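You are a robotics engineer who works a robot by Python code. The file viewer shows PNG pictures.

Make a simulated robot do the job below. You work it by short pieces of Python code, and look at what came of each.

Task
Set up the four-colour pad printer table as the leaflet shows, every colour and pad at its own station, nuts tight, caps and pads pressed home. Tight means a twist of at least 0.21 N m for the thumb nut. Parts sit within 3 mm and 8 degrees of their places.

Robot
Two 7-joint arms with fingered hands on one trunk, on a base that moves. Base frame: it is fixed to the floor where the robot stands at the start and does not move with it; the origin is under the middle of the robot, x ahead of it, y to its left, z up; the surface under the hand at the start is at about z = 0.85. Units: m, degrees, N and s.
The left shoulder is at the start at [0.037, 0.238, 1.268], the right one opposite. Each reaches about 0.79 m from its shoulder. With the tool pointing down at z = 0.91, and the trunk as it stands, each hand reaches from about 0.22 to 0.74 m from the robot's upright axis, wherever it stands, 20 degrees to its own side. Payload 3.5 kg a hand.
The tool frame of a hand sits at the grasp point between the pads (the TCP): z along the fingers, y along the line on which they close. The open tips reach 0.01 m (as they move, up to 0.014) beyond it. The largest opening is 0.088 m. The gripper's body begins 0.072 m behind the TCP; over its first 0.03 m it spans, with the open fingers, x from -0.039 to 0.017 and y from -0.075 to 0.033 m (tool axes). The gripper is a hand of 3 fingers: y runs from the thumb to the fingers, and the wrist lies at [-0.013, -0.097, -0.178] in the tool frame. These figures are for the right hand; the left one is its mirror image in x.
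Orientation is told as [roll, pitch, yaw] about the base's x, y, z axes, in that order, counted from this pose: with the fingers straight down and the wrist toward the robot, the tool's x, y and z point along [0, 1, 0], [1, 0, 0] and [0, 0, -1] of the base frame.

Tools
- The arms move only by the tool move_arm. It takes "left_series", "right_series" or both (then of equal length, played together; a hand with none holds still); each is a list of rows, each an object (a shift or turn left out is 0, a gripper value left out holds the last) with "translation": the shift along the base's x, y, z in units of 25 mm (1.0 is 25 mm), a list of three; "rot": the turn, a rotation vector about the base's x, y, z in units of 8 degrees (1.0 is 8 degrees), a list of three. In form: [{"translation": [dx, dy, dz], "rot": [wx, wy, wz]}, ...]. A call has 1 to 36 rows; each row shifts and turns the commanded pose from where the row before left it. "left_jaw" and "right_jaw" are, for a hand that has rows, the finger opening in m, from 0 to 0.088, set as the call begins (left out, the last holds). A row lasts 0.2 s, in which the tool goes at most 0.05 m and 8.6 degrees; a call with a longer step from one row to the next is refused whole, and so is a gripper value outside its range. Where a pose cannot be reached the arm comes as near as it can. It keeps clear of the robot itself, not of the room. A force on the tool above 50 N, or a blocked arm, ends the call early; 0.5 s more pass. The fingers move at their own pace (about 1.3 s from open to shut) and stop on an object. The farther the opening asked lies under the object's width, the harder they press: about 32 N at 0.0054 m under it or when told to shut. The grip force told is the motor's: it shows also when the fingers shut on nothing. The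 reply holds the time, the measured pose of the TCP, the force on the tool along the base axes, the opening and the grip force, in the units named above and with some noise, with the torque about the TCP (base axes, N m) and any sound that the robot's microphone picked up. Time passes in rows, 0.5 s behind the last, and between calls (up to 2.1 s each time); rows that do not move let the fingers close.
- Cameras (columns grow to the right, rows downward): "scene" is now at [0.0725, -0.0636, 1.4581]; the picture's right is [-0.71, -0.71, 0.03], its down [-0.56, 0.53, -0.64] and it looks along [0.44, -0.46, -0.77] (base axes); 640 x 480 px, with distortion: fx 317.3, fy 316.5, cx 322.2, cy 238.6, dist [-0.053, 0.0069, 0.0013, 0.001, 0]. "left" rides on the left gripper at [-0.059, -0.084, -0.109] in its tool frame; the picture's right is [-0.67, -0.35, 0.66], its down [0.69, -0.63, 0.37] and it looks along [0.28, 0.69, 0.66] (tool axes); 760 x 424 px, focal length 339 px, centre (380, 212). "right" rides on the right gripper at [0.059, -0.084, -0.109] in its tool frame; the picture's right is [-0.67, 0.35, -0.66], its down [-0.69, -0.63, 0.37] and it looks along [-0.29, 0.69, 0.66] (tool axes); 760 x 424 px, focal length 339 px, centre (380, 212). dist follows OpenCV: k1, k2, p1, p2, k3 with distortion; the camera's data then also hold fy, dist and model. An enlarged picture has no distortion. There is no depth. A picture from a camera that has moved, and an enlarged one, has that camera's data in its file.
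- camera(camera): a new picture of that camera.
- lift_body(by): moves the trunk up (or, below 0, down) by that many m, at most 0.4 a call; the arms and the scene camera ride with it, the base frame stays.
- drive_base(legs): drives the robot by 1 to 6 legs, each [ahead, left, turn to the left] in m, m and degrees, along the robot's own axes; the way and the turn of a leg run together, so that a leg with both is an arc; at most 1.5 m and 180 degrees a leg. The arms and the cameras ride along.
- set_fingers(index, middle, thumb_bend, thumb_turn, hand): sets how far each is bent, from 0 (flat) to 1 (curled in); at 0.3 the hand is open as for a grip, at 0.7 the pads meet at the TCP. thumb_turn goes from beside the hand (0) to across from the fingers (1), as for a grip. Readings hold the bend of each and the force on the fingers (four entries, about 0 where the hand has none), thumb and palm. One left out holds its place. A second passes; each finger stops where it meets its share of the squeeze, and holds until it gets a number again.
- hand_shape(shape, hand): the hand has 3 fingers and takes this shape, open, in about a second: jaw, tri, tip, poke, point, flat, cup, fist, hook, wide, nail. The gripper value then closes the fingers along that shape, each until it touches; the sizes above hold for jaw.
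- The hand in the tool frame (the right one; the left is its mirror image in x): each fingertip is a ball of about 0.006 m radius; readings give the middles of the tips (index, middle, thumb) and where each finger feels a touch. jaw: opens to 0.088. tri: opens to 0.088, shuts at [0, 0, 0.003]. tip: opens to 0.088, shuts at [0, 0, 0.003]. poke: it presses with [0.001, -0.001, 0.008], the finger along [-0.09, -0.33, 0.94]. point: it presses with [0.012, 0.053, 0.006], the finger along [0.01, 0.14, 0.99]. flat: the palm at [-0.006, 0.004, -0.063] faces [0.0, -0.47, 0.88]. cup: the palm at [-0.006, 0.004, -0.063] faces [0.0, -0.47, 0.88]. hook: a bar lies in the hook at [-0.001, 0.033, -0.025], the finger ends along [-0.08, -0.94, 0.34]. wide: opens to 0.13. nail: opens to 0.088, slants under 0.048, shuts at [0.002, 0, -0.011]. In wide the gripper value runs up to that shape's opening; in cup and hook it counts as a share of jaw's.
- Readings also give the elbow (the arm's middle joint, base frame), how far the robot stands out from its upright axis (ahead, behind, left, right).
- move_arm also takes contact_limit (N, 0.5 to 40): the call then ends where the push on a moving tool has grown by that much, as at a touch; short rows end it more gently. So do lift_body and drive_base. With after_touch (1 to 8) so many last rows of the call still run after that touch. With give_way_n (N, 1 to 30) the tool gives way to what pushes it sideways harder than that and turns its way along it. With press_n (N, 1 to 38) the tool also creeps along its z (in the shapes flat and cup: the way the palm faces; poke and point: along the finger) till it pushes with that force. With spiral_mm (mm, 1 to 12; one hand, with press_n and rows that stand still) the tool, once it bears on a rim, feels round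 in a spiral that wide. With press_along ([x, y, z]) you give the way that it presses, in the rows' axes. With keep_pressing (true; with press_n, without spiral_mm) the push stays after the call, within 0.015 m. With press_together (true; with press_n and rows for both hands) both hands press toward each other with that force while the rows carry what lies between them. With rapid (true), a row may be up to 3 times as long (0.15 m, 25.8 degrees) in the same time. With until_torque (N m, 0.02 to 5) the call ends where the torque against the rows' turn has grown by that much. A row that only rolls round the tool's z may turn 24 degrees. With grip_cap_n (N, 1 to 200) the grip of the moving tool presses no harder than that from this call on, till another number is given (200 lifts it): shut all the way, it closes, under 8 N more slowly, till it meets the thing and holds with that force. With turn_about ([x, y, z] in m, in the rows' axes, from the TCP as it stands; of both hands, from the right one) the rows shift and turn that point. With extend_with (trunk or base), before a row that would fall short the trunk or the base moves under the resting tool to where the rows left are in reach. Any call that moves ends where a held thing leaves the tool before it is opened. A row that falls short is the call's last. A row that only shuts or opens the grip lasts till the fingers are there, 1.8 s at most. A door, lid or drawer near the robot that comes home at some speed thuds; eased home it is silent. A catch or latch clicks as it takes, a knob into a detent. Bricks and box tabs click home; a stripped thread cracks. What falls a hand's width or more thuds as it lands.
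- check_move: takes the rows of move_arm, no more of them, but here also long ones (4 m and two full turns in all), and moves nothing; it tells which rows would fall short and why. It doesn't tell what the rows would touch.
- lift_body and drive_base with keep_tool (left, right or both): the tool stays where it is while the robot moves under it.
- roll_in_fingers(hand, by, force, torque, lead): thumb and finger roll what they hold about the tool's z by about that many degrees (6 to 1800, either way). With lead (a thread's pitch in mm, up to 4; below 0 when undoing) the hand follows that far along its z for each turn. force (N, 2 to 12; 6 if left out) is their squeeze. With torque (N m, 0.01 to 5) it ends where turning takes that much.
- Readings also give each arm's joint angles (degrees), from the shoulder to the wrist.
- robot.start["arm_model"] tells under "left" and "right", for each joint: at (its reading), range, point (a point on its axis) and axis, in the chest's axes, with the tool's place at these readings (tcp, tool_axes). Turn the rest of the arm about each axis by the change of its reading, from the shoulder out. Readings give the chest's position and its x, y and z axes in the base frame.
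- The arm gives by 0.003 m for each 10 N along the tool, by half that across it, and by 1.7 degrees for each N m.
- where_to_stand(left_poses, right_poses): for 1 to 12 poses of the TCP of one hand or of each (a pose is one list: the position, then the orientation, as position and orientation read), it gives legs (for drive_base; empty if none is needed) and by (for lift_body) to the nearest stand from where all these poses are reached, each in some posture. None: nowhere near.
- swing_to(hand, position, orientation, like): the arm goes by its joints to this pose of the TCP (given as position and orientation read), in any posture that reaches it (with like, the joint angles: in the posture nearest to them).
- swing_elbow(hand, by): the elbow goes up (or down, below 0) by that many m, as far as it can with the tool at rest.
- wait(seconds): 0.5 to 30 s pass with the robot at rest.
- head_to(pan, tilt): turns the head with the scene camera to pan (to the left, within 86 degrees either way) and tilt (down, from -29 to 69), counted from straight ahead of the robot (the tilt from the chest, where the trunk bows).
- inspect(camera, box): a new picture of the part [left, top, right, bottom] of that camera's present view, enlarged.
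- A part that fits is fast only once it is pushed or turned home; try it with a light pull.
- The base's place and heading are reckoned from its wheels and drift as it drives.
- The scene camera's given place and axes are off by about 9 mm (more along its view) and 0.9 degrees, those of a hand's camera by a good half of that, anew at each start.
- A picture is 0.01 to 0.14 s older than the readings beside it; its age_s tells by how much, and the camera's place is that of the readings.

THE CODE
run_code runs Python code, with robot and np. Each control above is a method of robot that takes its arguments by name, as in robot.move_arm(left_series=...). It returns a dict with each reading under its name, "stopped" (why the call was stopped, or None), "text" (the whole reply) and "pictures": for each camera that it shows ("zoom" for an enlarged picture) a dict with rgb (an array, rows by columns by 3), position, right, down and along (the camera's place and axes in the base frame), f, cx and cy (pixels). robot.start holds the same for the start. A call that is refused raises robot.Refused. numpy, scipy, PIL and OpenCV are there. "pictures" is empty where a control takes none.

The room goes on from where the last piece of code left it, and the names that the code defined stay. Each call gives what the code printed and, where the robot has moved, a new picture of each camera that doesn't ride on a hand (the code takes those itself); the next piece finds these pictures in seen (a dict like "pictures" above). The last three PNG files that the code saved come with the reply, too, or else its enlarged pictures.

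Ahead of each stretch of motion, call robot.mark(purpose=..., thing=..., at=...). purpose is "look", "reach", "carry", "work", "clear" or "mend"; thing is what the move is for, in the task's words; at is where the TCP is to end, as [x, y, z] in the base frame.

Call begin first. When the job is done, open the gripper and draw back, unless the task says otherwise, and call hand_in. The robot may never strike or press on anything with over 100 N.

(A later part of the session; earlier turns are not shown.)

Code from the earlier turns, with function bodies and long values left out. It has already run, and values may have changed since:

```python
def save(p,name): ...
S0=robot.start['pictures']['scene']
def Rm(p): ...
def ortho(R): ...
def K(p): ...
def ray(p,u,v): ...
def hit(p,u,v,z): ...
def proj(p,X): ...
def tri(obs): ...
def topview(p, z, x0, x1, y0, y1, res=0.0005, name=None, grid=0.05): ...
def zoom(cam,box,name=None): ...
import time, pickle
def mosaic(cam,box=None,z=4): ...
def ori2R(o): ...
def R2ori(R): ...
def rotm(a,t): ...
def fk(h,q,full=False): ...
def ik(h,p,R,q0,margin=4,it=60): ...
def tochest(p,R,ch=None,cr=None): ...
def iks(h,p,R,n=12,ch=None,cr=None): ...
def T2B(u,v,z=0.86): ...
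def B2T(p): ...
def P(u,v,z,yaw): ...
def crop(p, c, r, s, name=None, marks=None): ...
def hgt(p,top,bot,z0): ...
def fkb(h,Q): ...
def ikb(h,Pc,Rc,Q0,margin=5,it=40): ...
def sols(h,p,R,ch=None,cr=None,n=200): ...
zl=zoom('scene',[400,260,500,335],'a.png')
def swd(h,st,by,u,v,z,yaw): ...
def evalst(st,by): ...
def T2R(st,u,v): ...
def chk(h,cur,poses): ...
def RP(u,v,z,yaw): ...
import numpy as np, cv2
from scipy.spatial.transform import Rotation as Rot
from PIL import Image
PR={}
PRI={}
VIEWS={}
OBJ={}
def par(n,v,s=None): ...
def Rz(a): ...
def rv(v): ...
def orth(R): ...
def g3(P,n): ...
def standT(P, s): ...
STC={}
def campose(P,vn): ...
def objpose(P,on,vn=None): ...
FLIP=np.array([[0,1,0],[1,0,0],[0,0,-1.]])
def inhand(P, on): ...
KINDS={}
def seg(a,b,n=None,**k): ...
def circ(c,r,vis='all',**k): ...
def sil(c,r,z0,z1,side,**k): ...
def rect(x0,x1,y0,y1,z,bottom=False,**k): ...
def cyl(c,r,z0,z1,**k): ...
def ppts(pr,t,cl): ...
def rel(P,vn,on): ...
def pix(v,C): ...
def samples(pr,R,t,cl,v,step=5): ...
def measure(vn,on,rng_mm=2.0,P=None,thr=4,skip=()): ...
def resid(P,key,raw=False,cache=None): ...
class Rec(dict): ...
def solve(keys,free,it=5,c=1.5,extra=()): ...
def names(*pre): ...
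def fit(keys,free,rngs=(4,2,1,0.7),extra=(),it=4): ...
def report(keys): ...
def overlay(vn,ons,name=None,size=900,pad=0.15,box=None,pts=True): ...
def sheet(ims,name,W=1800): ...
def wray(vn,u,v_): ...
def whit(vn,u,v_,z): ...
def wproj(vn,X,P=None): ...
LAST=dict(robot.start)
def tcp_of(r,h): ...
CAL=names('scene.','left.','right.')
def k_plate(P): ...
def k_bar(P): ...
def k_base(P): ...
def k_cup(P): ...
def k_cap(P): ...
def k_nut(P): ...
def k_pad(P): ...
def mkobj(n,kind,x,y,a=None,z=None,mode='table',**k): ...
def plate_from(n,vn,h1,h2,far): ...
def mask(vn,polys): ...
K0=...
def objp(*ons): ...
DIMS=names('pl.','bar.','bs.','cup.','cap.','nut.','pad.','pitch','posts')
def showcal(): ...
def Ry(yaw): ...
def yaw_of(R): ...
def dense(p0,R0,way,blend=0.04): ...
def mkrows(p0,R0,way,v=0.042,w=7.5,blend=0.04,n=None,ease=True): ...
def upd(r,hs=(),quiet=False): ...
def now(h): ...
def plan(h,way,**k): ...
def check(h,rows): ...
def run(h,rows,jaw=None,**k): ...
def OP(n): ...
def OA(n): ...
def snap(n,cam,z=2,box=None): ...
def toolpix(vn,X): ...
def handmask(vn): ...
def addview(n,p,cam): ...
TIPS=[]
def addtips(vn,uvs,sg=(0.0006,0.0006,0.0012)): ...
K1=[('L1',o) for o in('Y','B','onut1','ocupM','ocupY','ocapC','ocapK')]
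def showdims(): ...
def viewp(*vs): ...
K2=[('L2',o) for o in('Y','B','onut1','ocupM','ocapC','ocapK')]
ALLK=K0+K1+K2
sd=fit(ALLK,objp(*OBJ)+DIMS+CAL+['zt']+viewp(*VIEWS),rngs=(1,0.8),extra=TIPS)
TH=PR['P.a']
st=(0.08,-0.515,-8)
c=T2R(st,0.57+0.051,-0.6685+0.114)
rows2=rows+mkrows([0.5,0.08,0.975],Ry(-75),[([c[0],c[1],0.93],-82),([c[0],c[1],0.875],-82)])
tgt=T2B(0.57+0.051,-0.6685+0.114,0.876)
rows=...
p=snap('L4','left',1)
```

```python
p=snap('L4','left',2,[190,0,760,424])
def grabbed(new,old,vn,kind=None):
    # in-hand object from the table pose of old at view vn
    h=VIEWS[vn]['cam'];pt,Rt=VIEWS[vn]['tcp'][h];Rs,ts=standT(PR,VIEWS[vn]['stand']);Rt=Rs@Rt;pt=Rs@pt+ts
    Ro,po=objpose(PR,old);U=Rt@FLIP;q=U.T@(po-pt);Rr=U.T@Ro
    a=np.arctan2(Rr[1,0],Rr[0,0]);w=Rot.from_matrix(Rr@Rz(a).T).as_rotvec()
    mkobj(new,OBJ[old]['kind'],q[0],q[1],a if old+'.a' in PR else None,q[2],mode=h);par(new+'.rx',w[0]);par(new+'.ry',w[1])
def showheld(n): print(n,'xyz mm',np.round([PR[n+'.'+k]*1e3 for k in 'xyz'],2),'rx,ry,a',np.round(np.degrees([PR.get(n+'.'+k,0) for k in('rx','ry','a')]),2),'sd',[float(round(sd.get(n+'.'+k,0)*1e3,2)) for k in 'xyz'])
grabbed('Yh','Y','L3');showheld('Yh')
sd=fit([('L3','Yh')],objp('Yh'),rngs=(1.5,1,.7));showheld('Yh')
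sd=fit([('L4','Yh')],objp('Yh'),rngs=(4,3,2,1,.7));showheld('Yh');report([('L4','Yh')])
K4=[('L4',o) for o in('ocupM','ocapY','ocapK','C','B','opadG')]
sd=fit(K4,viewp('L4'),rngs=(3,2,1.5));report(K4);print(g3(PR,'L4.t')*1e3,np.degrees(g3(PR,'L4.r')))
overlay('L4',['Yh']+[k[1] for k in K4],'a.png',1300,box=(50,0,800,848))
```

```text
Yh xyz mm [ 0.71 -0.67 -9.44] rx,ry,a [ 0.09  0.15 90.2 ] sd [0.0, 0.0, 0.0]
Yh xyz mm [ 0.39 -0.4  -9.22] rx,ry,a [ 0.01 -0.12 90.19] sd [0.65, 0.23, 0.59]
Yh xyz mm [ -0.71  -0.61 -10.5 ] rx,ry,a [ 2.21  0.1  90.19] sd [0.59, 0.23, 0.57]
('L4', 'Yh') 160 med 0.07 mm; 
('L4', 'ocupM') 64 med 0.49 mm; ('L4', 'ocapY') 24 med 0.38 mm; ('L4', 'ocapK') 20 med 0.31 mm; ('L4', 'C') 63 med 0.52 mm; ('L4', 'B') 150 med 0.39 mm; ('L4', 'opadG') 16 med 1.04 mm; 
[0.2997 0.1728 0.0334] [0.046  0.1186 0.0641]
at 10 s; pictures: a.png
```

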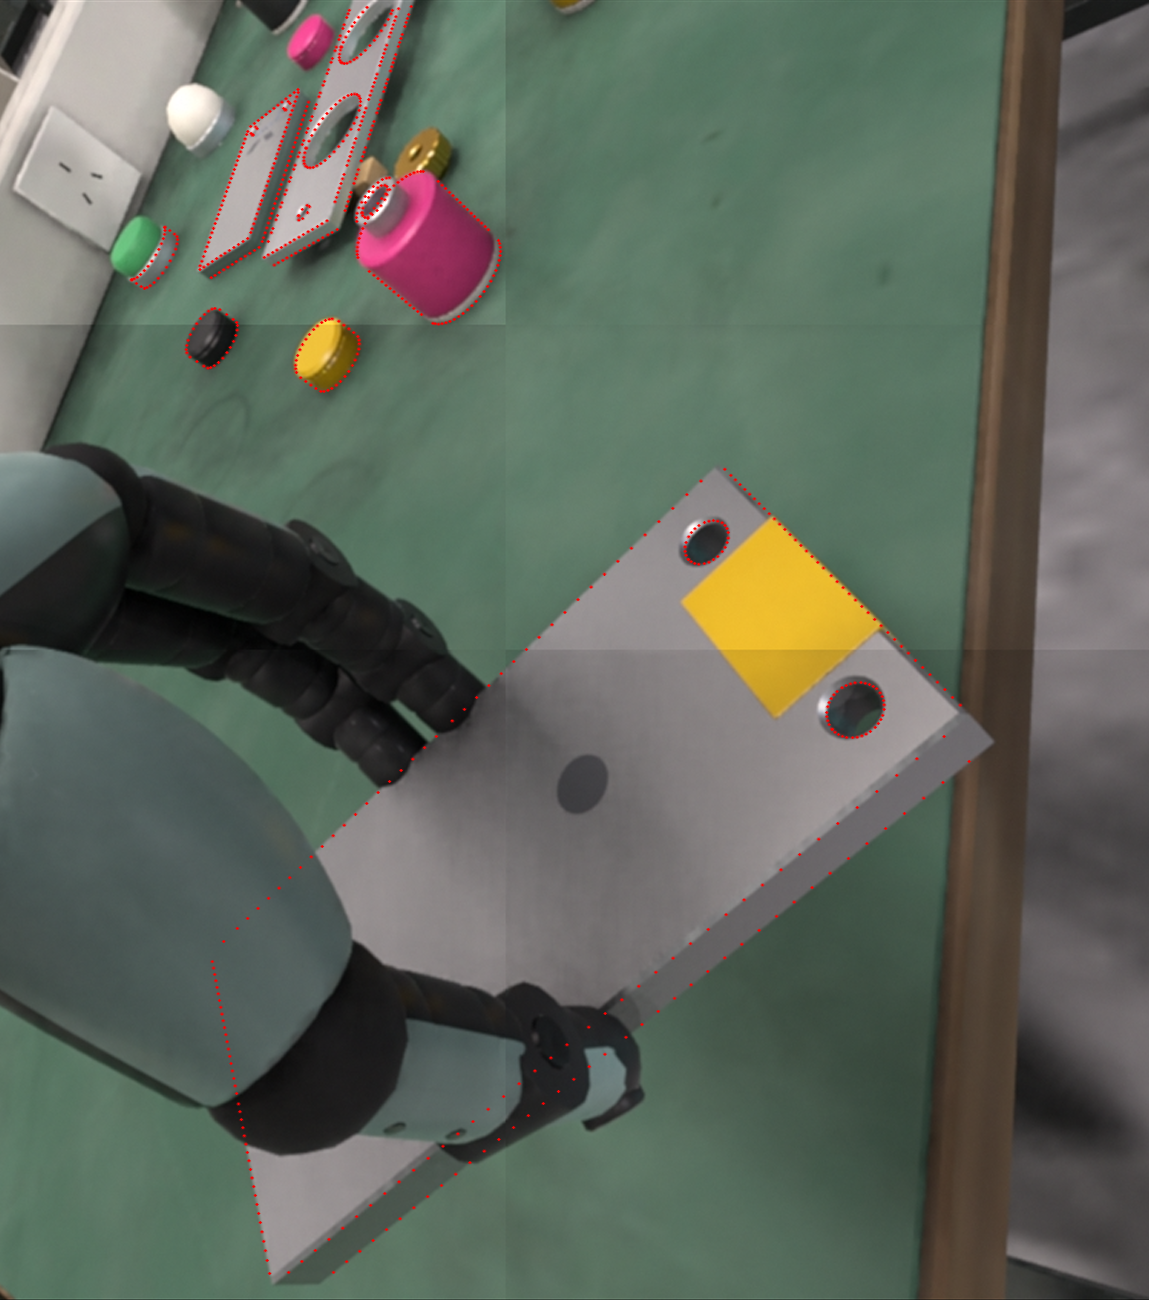

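```python
def leg_to(st):
    x,y,hd=LAST['robot x, y, heading'];tg=np.array(T2B(st[0],st[1])[:2]);th=np.radians(st[2])+TH-np.radians(hd)
    D=Rz(-np.radians(hd))[:2,:2]@(tg-[x,y])
    V=np.eye(2) if abs(th)<1e-6 else np.array([[np.sin(th),-(1-np.cos(th))],[1-np.cos(th),np.sin(th)]])/th
    a=np.linalg.solve(V,D);return [float(a[0]),float(a[1]),float(np.degrees(th))],tg
leg,tg=leg_to(st);print(leg,tg)
r=upd(robot.drive_base(legs=[leg]),['left']);print(r['robot x, y, heading'],r['stands out'])
r=upd(robot.head_to(pan=8,tilt=50),['left'])
STAND=1;STC[1]=np.array([*r['robot x, y, heading'][:2],0.]);par('st1.x',0,0.02);par('st1.y',0,0.02);par('st1.a',0,0.03)
save(robot.camera(camera='left')['pictures']['left'],'a.png')
```

```text
[0.02243194599549794, -0.5262872325688344, -29.179025500669486] [-0.1106 -0.5093]
t 13.6 stopped None ['left_touch: [[-0.0051, 0.025, 0.0033], [0.0096, 0.026, 0.0042], [0.0008, -0.0298, 0.0024]]'] chest [-0.1227, -0.4834, 1.2619]
  left [0.3698, -0.6009, 0.9666] [-0.2, -0.1, -97.6] F [0.7, -0.2, -5.7] T [0.0, 0.0, 0.04] w 0.0404 grip 24.6 
    q [48.6, 53.0, -51.4, 99.3, 99.4, -64.5, -5.1] elbow [0.3129, -0.2286, 1.1571] 
    tips [[-0.0046, 0.0291, 0.0035], [0.0099, 0.0296, 0.0042], [0.0007, -0.0327, 0.0034]] [21.0, 12.2, 0.0, 0.0, 33.3, 0.1]
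[-0.1087, -0.4906, -29.4] [0.508, 0.236, 0.508, 0.518]
t 15.2 stopped None ['left_touch: [[-0.0061, 0.0256, 0.0025], [0.0087, 0.0266, 0.0028], [0.001, -0.0307, 0.0024]]'] chest [-0.1216, -0.4819, 1.2613]
  left [0.3697, -0.6004, 0.9663] [-0.2, -0.2, -97.6] F [-0.2, 0.7, -5.6] T [-0.01, 0.01, -0.03] w 0.0414 grip 24.1 
    q [48.6, 53.0, -51.4, 99.3, 99.4, -64.5, -5.1] elbow [0.3129, -0.2286, 1.1571] 
    tips [[-0.0056, 0.029, 0.0031], [0.0085, 0.0292, 0.0025], [0.0007, -0.0327, 0.0034]] [15.4, 9.9, 0.1, 0.0, 25.2, 0.0]
at 15 s; pictures: scene, a.png
```

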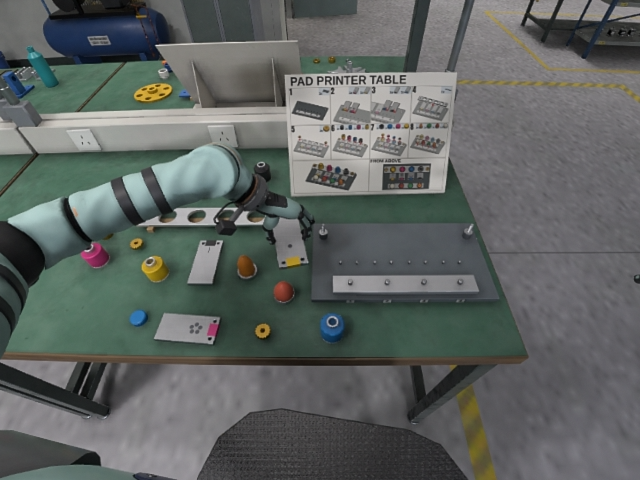

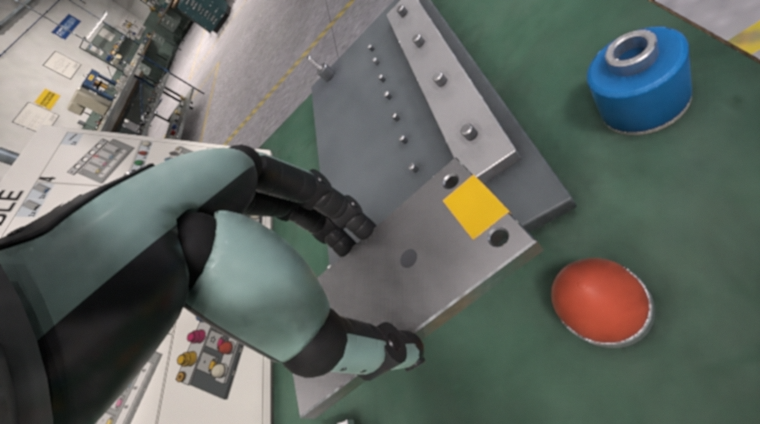

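```python
pl=mosaic('scene',[280,66,462,200],6)
Image.fromarray(cv2.resize(pl['rgb'],None,fx=1.7,fy=1.7,interpolation=cv2.INTER_CUBIC)).save('a.png')
p=snap('S1','scene',5,[70,150,510,350]);save(p,'b.png')
p=snap('L5','left',2,[190,0,760,424]);save(p,'c.png')
```

```text
at 15 s; pictures: a.png, c.png
```

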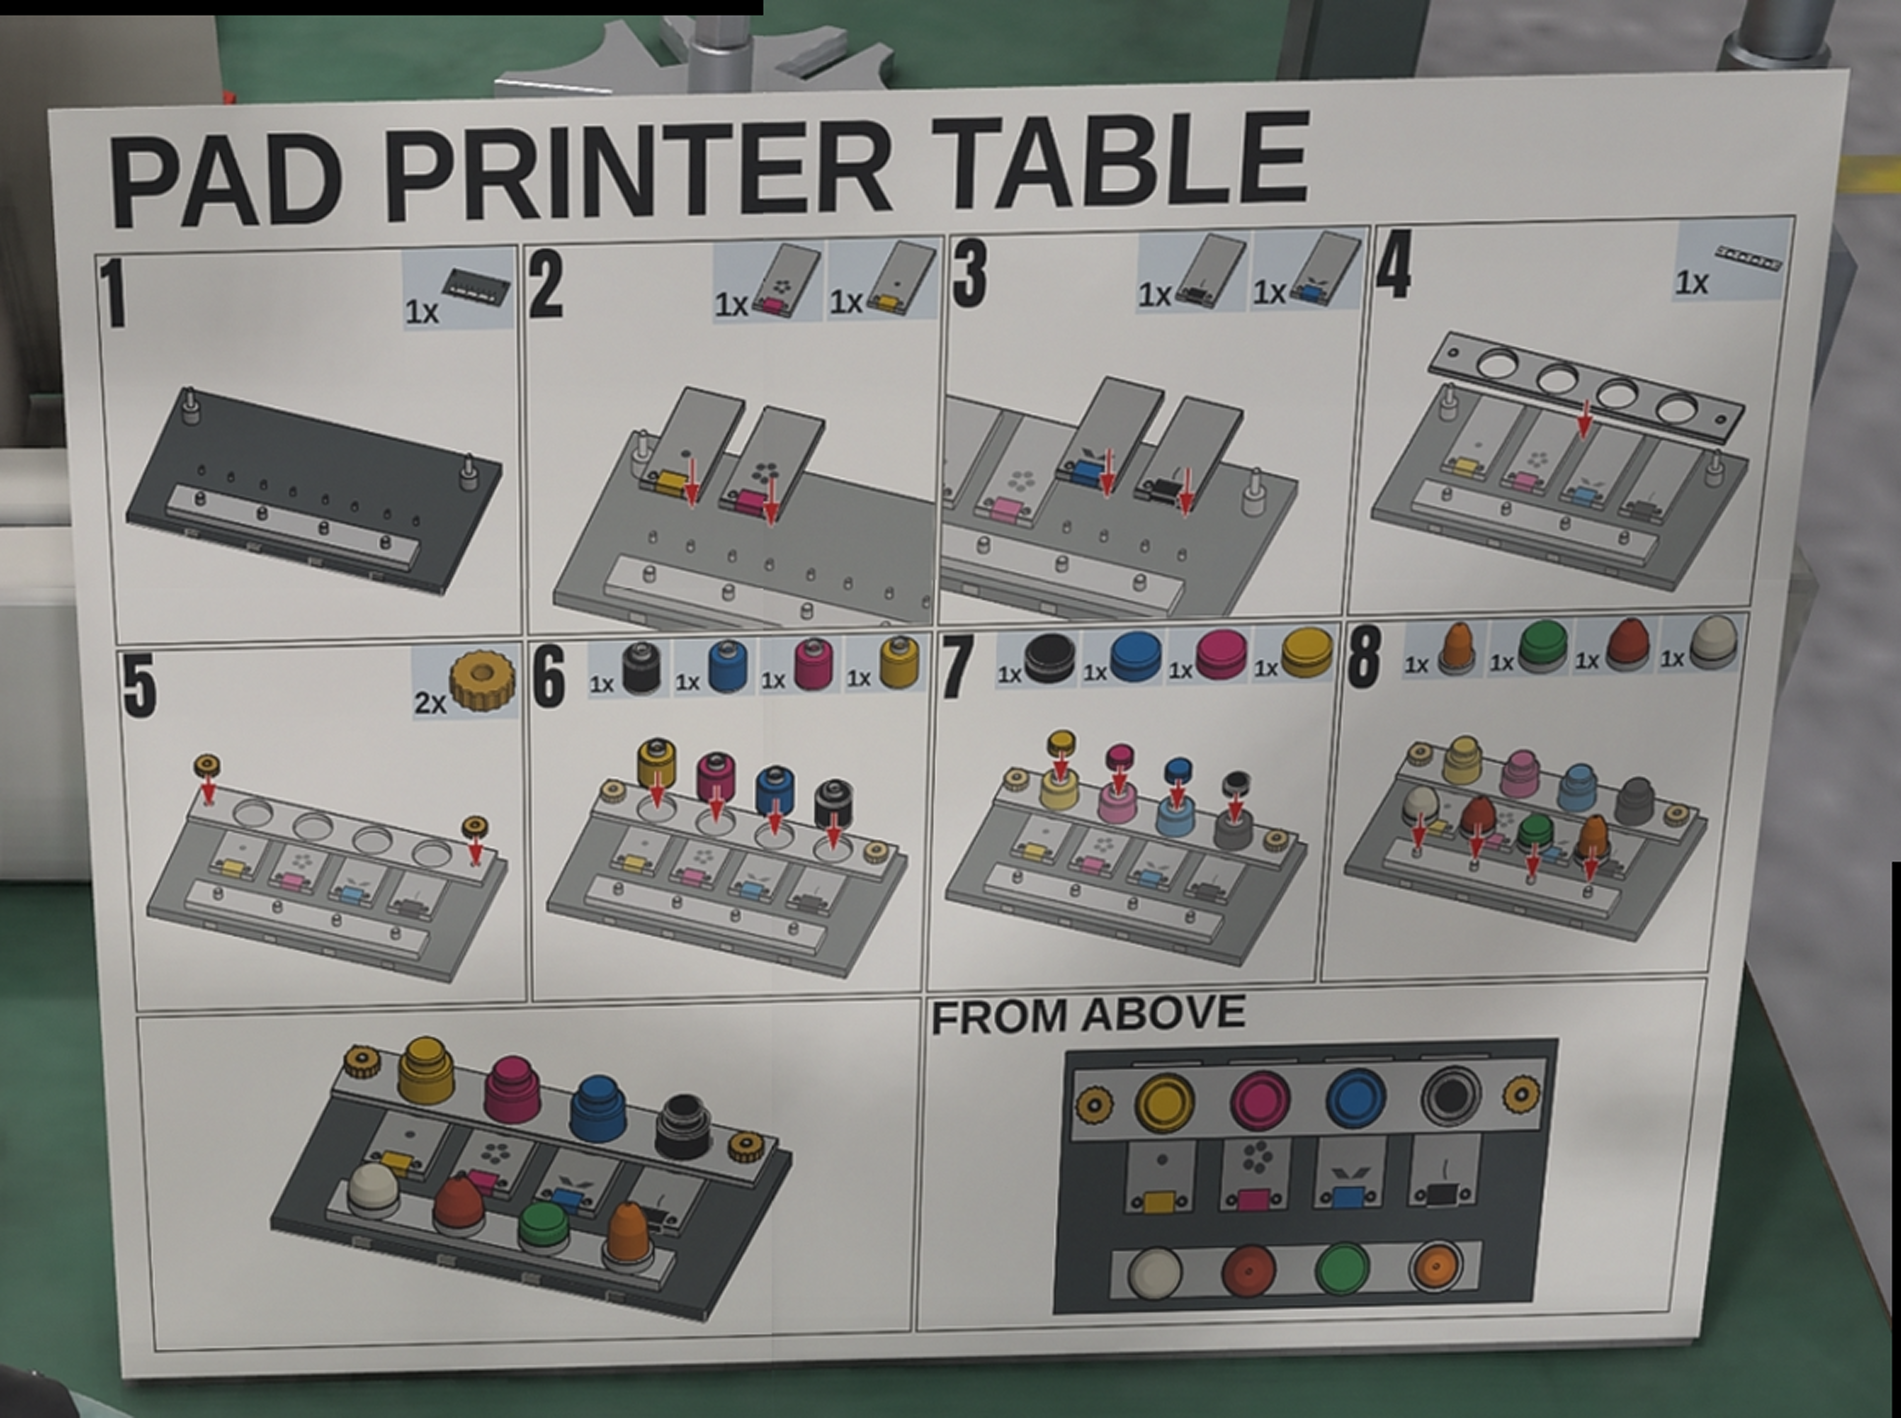

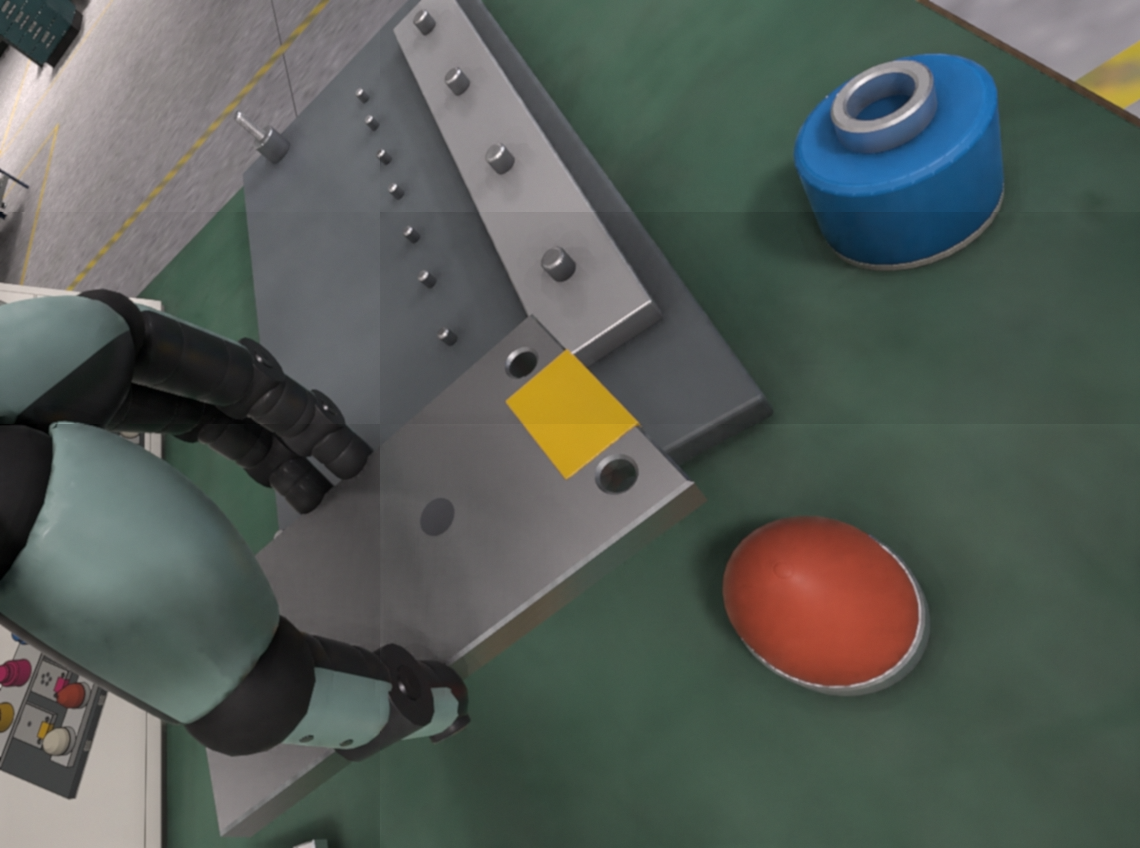

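```python
sd=fit([('L5','Yh')],objp('Yh'),rngs=(5,4,3,2,1,.7));showheld('Yh');report([('L5','Yh')])
p=VIEWS['S1'];print(p['rgb'].shape)
Image.fromarray(cv2.resize(p['rgb'],None,fx=0.85,fy=0.85,interpolation=cv2.INTER_AREA)).save('b.png')
overlay('L5',['Yh','P','ocupC','opadR'],'a.png',1300,box=(150,0,1100,848))
overlay('S1',['P','M','K','onut2','ocupC','opadR','opadO','ocupY','ocapC'],'b.png',1900,pad=0.03)
```

```text
Yh xyz mm [ -1.23  -0.21 -11.68] rx,ry,a [ 4.65  0.17 89.11] sd [0.69, 0.22, 0.59]
('L5', 'Yh') 131 med 0.07 mm; 
(1043, 2273, 3)
at 15 s; pictures: a.png, b.png
```

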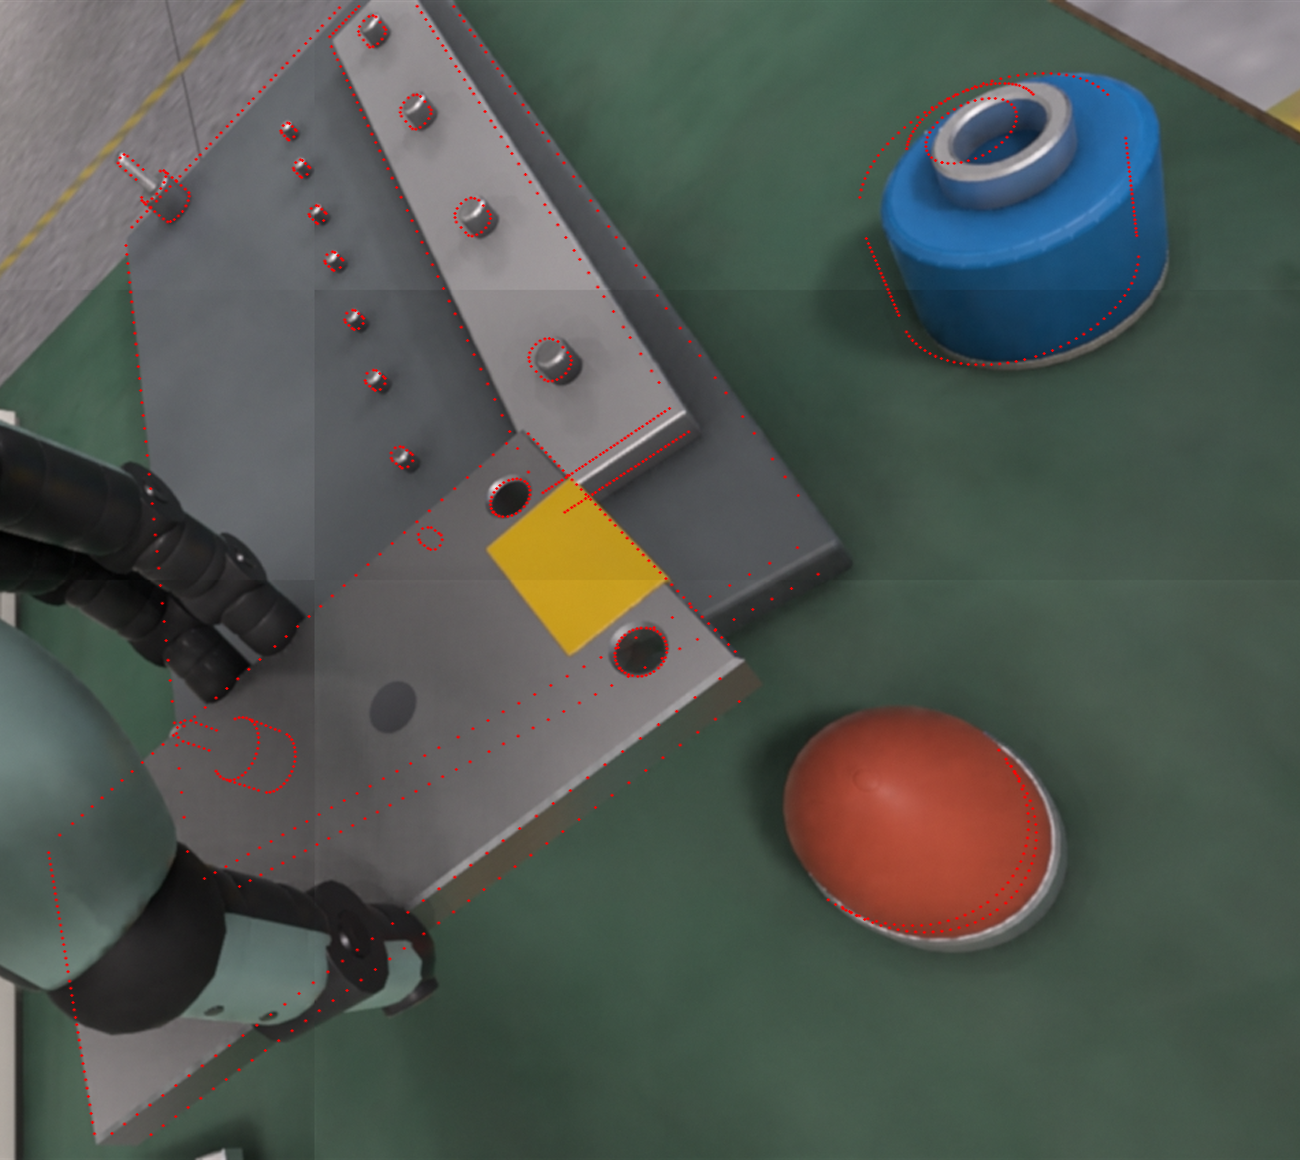

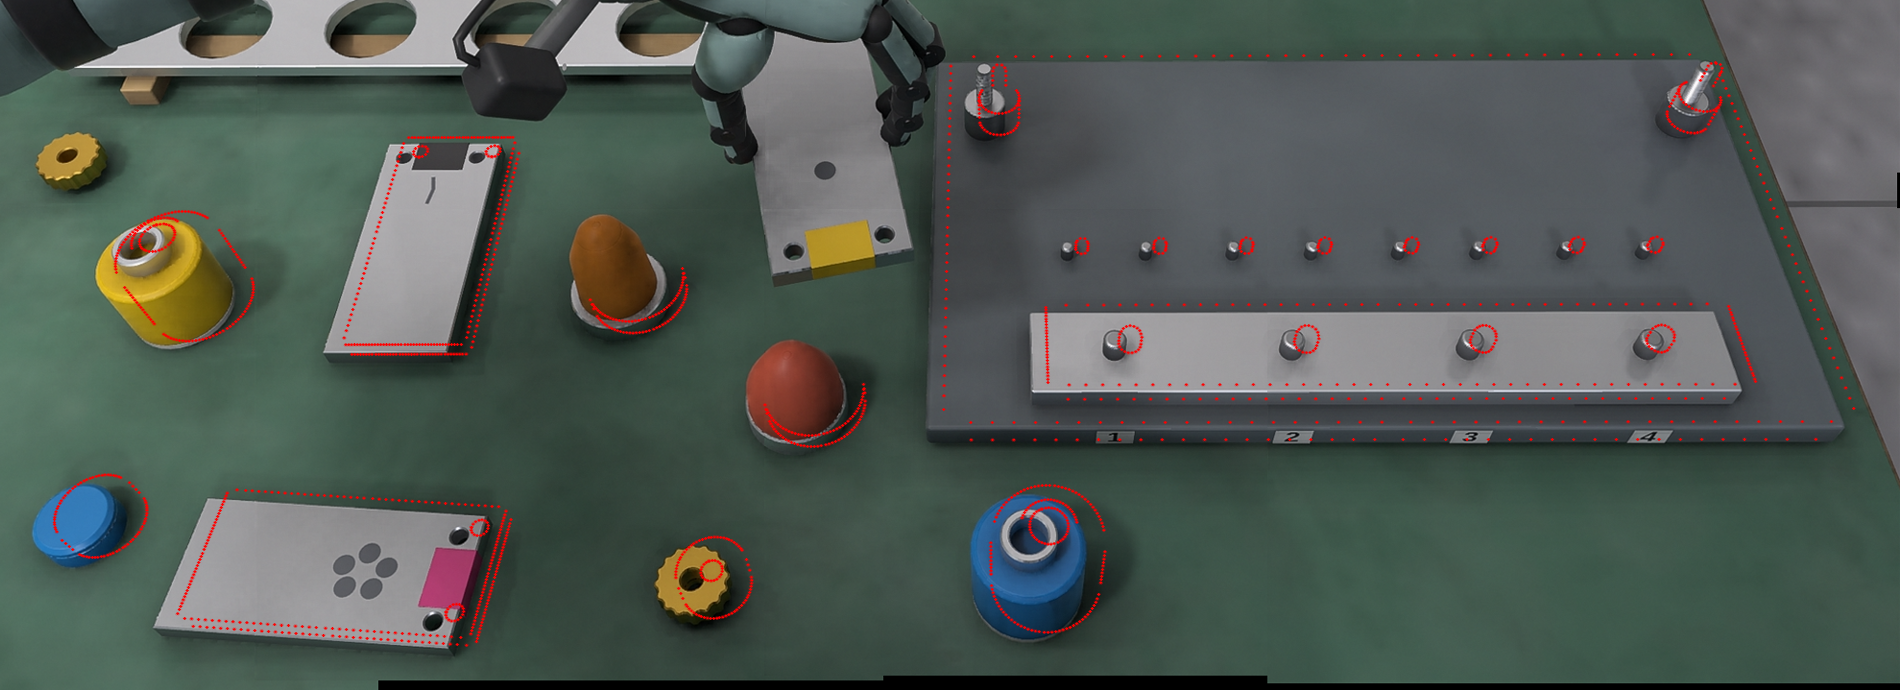

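```python
_measure=measure
def hullmask(vn,on,grow=6):
    v=VIEWS[vn];R,t,cl=rel(PR,vn,on);L=[]
    for pr in KINDS[OBJ[on]['kind']](PR):
        tt=np.linspace(0,2*np.pi if pr['t']=='c' else 1,24);C=ppts(pr,tt,cl)@R.T+t;C=C[C[:,2]>0.02]
        if len(C): L.append(pix(v,C))
    m=np.zeros(v['rgb'].shape[:2],np.uint8)
    if L:
        h=cv2.convexHull(np.clip(np.concatenate(L),-5000,8000).astype(np.int32));cv2.fillConvexPoly(m,h,1);cv2.polylines(m,[h],True,1,2*grow)
    return m>0
OCC={}
def measure(vn,on,rng_mm=2.0,**k):
    v=VIEWS[vn];old=v.get('mask');m=old
    for o in OCC.get((vn,on),[])+([x for x in v.get('held',[]) if x!=on]):
        hm=hullmask(vn,o);m=hm if m is None else (m|hm)
    if m is not None: v['mask']=m
    _measure(vn,on,rng_mm,**k)
    if old is None: v.pop('mask',None)
    else: v['mask']=old
VIEWS['L5']['held']=['Yh'];VIEWS['S1']['held']=['Yh']
save(dict(rgb=cv2.resize(VIEWS['S1']['rgb'],None,fx=0.8,fy=0.8,interpolation=cv2.INTER_AREA)),'b.png')
KS1=[('S1',o) for o in('P','M','K','onut2','ocupC','opadR','opadO','ocupY','ocapC','onut1')]
KL5=[('L5',o) for o in('P','ocupC')]
for i in range(3): PRI['S1.t%d'%i]=(0,0.01);PRI['S1.r%d'%i]=(0,0.02)
sd=fit(KL5,names('st1.'),rngs=(4,3,2,1));print([PR[n] for n in names('st1.')]);report(KL5)
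sd=fit([('S1','M'),('S1','K'),('S1','ocapC'),('S1','ocupY'),('S1','ocupC')],viewp('S1'),rngs=(9,6,3,2))
sd=fit(KS1,viewp('S1'),rngs=(3,2,1));report(KS1);print(g3(PR,'S1.t')*1e3,np.degrees(g3(PR,'S1.r')))
overlay('S1',[k[1] for k in KS1]+['Yh'],'a.png',1900,pad=0.03)
```

```text
[np.float64(0.0012520660519087443), np.float64(-0.003614746264148662), np.float64(-0.0034979499264623137)]
('L5', 'P') 351 med 0.28 mm; ('L5', 'ocupC') 163 med 0.32 mm; 
('S1', 'P') 562 med 0.30 mm; ('S1', 'M') 182 med 0.12 mm; ('S1', 'K') 143 med 0.16 mm; ('S1', 'onut2') 48 med 0.44 mm; ('S1', 'ocupC') 111 med 0.18 mm; ('S1', 'opadR') 43 med 0.10 mm; ('S1', 'opadO') 34 med 0.06 mm; ('S1', 'ocupY') 103 med 0.14 mm; ('S1', 'ocapC') 46 med 0.25 mm; ('S1', 'onut1') 38 med 0.29 mm; 
[ 5.4647 -0.7049  1.5057] [ 0.04   -0.2317 -0.1173]
at 15 s; pictures: b.png, a.png
```

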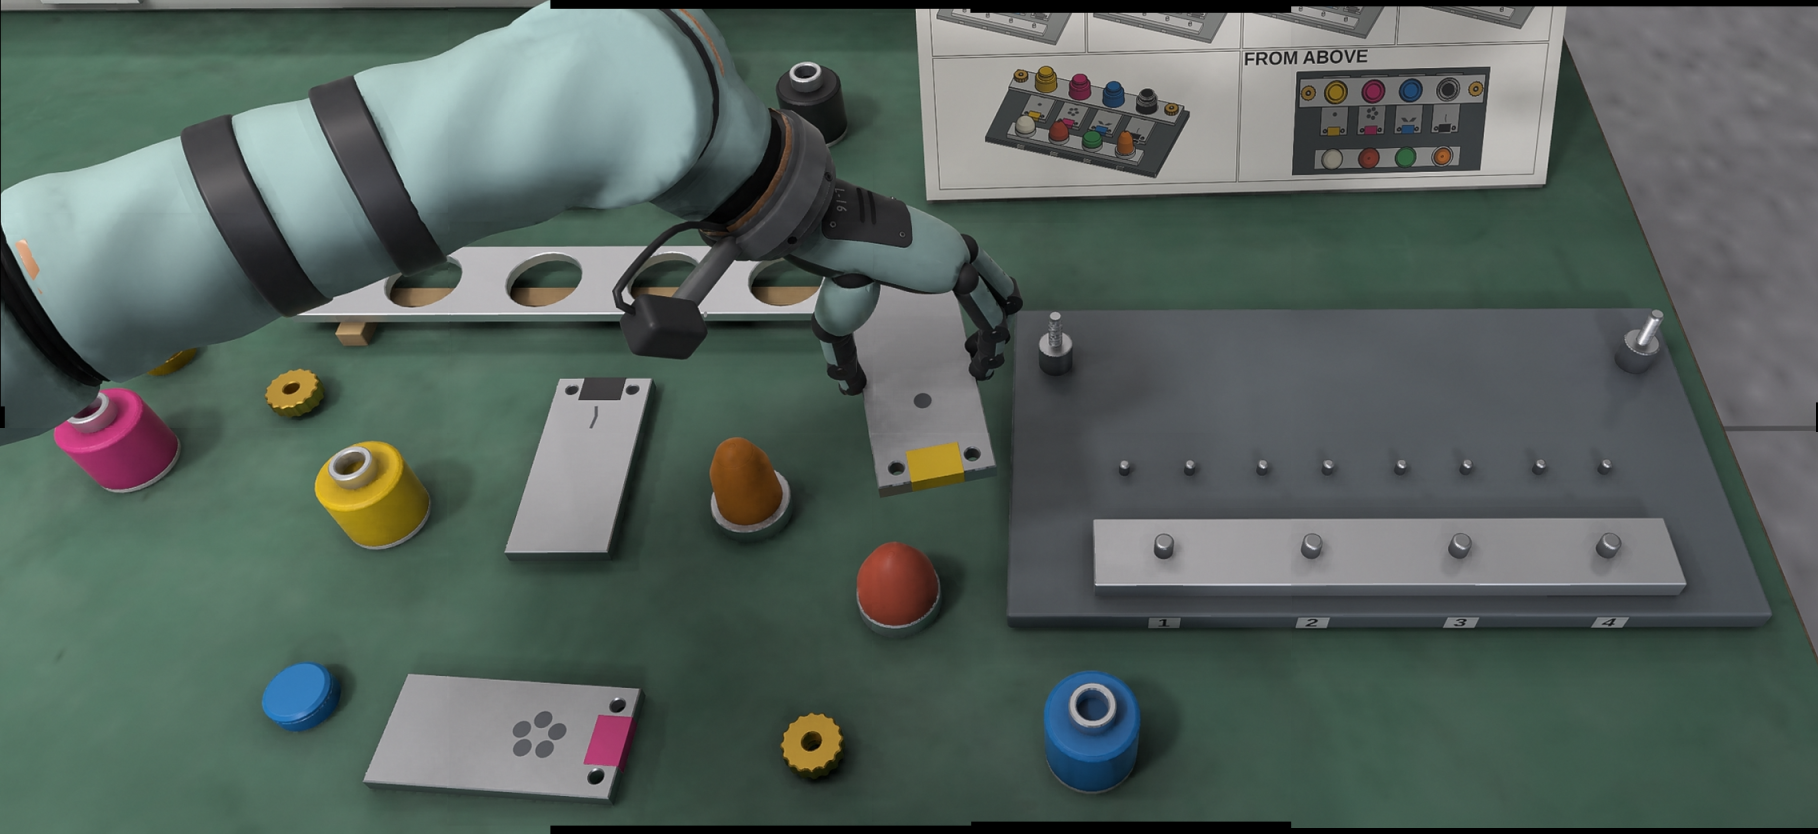

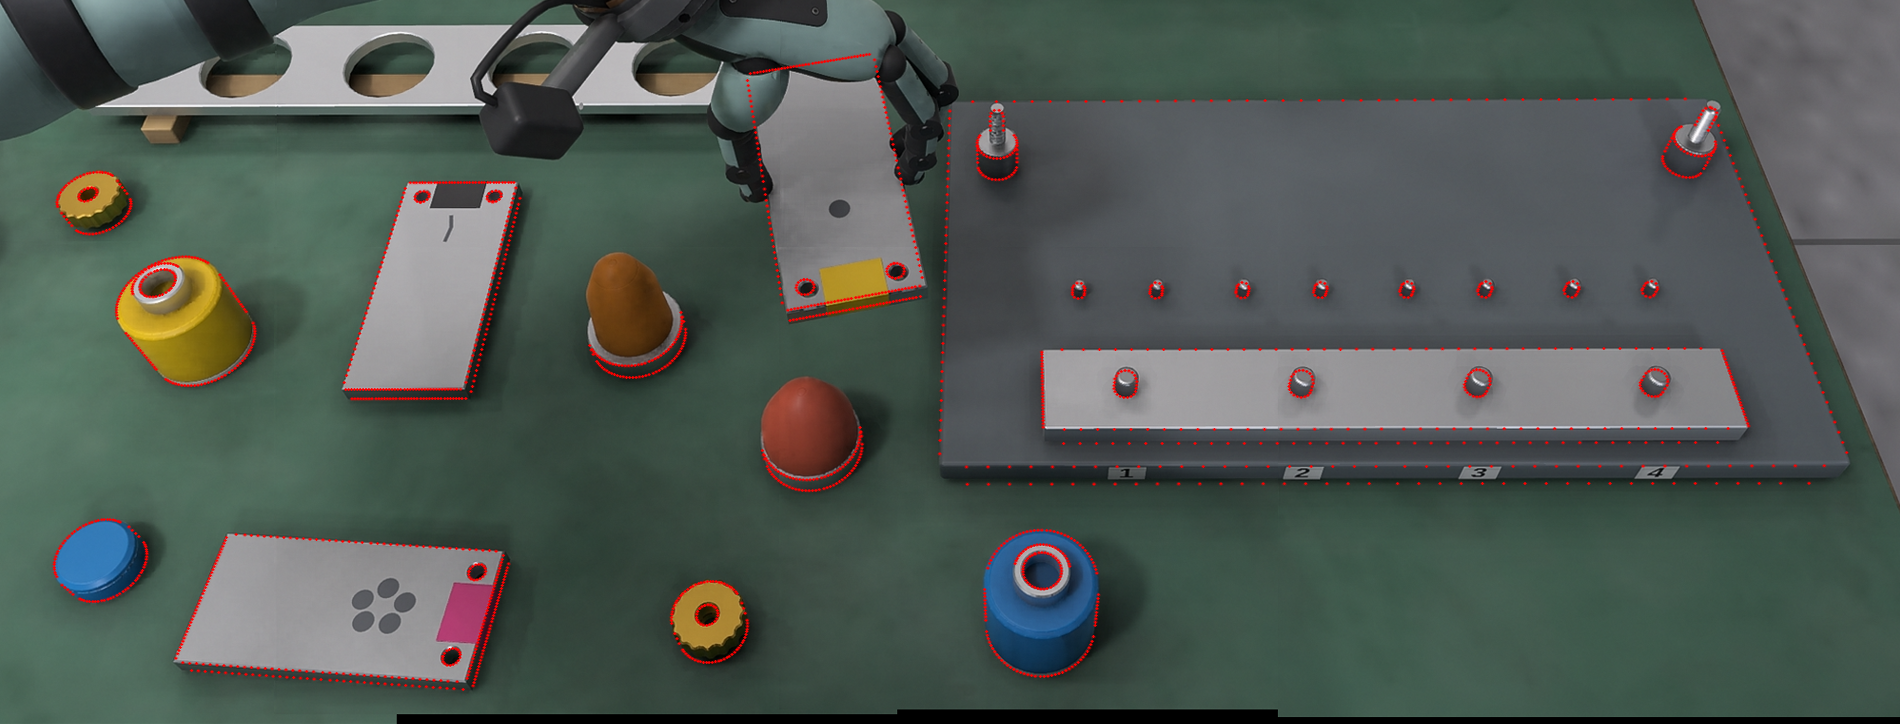

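```python
for i in range(3):
    par('sc1.t%d'%i,PR['scene.t%d'%i]+PR['S1.t%d'%i]);PRI['sc1.t%d'%i]=(0,0.006);par('sc1.r%d'%i,PR['scene.r%d'%i]+PR['S1.r%d'%i]);PRI['sc1.r%d'%i]=(0,0.012)
    par('S1.t%d'%i,0,0.0004);par('S1.r%d'%i,0,np.radians(.1))
VIEWS['S1']['cam']='sc1';SC='sc1'
mask('S1',[(np.array([(0,190),(550,0),(720,0),(850,170),(980,230),(1028,300),(1005,385),(962,385),(950,300),(885,295),(872,395),(825,400),(810,290),(710,360),(615,360),(600,220),(0,450)])/0.8).tolist()])
for n,v in {'bs.T':.0135,'bs.rT':.011,'bs.th':.043,'bs.ph':.007,'bs.sh':.009}.items(): par(n,v,0.002)
CAL=names('scene.','left.','right.','sc1.')
KH=[('L5','Yh'),('S1','Yh')]
ALLK=K0+K1+K2+K4+KS1+KL5
OBJ['Y']['gone']=True
FREE=lambda: objp(*OBJ)+DIMS+CAL+['zt']+viewp(*VIEWS)+names('st')
VIEWS['L4'].pop('held',None)
t=time.time()
sd=fit([k for k in ALLK if k[1]=='P'],objp('P')+names('bs.'),rngs=(2,1.5))
sd=fit(ALLK+KH,FREE(),rngs=(1.2,0.9,0.7),extra=TIPS,it=3);print(time.time()-t)
def showcal():
    for c in sorted({n.split('.')[0] for n in CAL}): print(c,g3(PR,c+'.t')*1e3,np.degrees(g3(PR,c+'.r')),[float(round(sd.get(c+'.t%d'%i,0)*1e3,1)) for i in range(3)])
    print('zt',PR['zt'],sd.get('zt'),{n:round(PR[n],4) for n in names('st')})
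showcal();showdims();showheld('Yh');report(KL5+KH+KS1[:2])
for n in VIEWS: print(n,g3(PR,n+'.t')*1e3,np.degrees(g3(PR,n+'.r')))
overlay('S1',['P','Yh'],'a.png',1900,pad=0.03);overlay('L5',['P'],'b.png',1300,box=(200,0,800,480))
```

```text
18.761955738067627
left [ 5.0673 -0.6081 -0.1094] [0.4014 0.1345 0.0293] [0.4, 0.4, 0.7]
right [ 1.931  -2.1944 -0.1974] [0.2796 0.3173 0.0463] [0.5, 0.5, 0.9]
sc1 [0.7517 4.8328 3.2941] [ 1.0261 -0.6774 -0.5126] [1.4, 1.1, 1.3]
scene [-2.8809  6.9756  2.4654] [ 1.1029 -0.6063 -0.5046] [1.1, 0.9, 1.2]
zt 0.8496587442786079 0.00048817598937228807 {'st1.x': np.float64(0.0001), 'st1.y': np.float64(-0.005), 'st1.a': np.float64(-0.001)}
{'pl.T': 8.4, 'pl.L': 119.5, 'pl.W': 55.5, 'pl.hx': 8.9, 'pl.hs': 18.0, 'pl.hr': 3.5, 'bar.L': 375.5, 'bar.W': 58.6, 'bar.T': 6.7, 'bar.R': 22.9, 'bar.hr': 4.5, 'pitch': 76.0, 'posts': 170.1, 'bs.T': 15.3, 'bs.W': 194.5, 'bs.f': 89.3, 'bs.b': 119.8, 'bs.pr': 2.8, 'bs.ph': 4.2, 'bs.r0': 78.3, 'bs.r1': 38.4, 'bs.rW': 149.9, 'bs.rT': 12.3, 'bs.su': 58.0, 'bs.sr': 4.8, 'bs.sh': 9.0, 'bs.pu': 77.9, 'bs.Pr': 9.8, 'bs.Ph': 17.3, 'bs.tr': 3.5, 'bs.th': 42.3, 'cup.R': 22.4, 'cup.H': 39.9, 'cup.nr': 10.8, 'cup.ni': 7.4, 'cup.nh': 50.5, 'cap.R': 15.9, 'cap.H': 12.3, 'nut.R': 14.3, 'nut.H': 13.6, 'nut.hr': 4.4, 'pad.R': 21.9, 'pad.H': 10.0}
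Yh xyz mm [ -0.72  -0.15 -12.26] rx,ry,a [ 5.22 -0.34 89.26] sd [0.66, 0.46, 0.61]
('L5', 'P') 367 med 0.19 mm; ('L5', 'ocupC') 161 med 0.16 mm; ('L5', 'Yh') 129 med 0.08 mm; ('S1', 'Yh') 107 med 0.16 mm; ('S1', 'P') 567 med 0.15 mm; ('S1', 'M') 182 med 0.11 mm; 
S0 [-0.0128  0.031   0.011 ] [ 0.0306 -0.0168 -0.014 ]
R0 [-0.042   0.0617 -0.0405] [0.0049 0.018  0.0086]
L0 [-0.3065  0.0491  0.1574] [-0.0266 -0.0711  0.0659]
L1 [ 0.1038 -0.0936 -0.4657] [ 0.0527 -0.0134 -0.0498]
L2 [-0.1918 -0.4112  0.1443] [ 0.0256 -0.009  -0.0564]
L3 [0. 0. 0.] [0. 0. 0.]
Zl [0. 0. 0.] [0. 0. 0.]
Zb [0. 0. 0.] [0. 0. 0.]
L4 [0.1696 0.1277 0.0357] [0.0053 0.0636 0.0481]
S1 [0.0033 0.0215 0.0146] [ 0.0217 -0.0143 -0.0108]
L5 [0.0837 0.1415 0.1403] [0.009  0.0062 0.0004]
at 15 s; pictures: a.png, b.png
```

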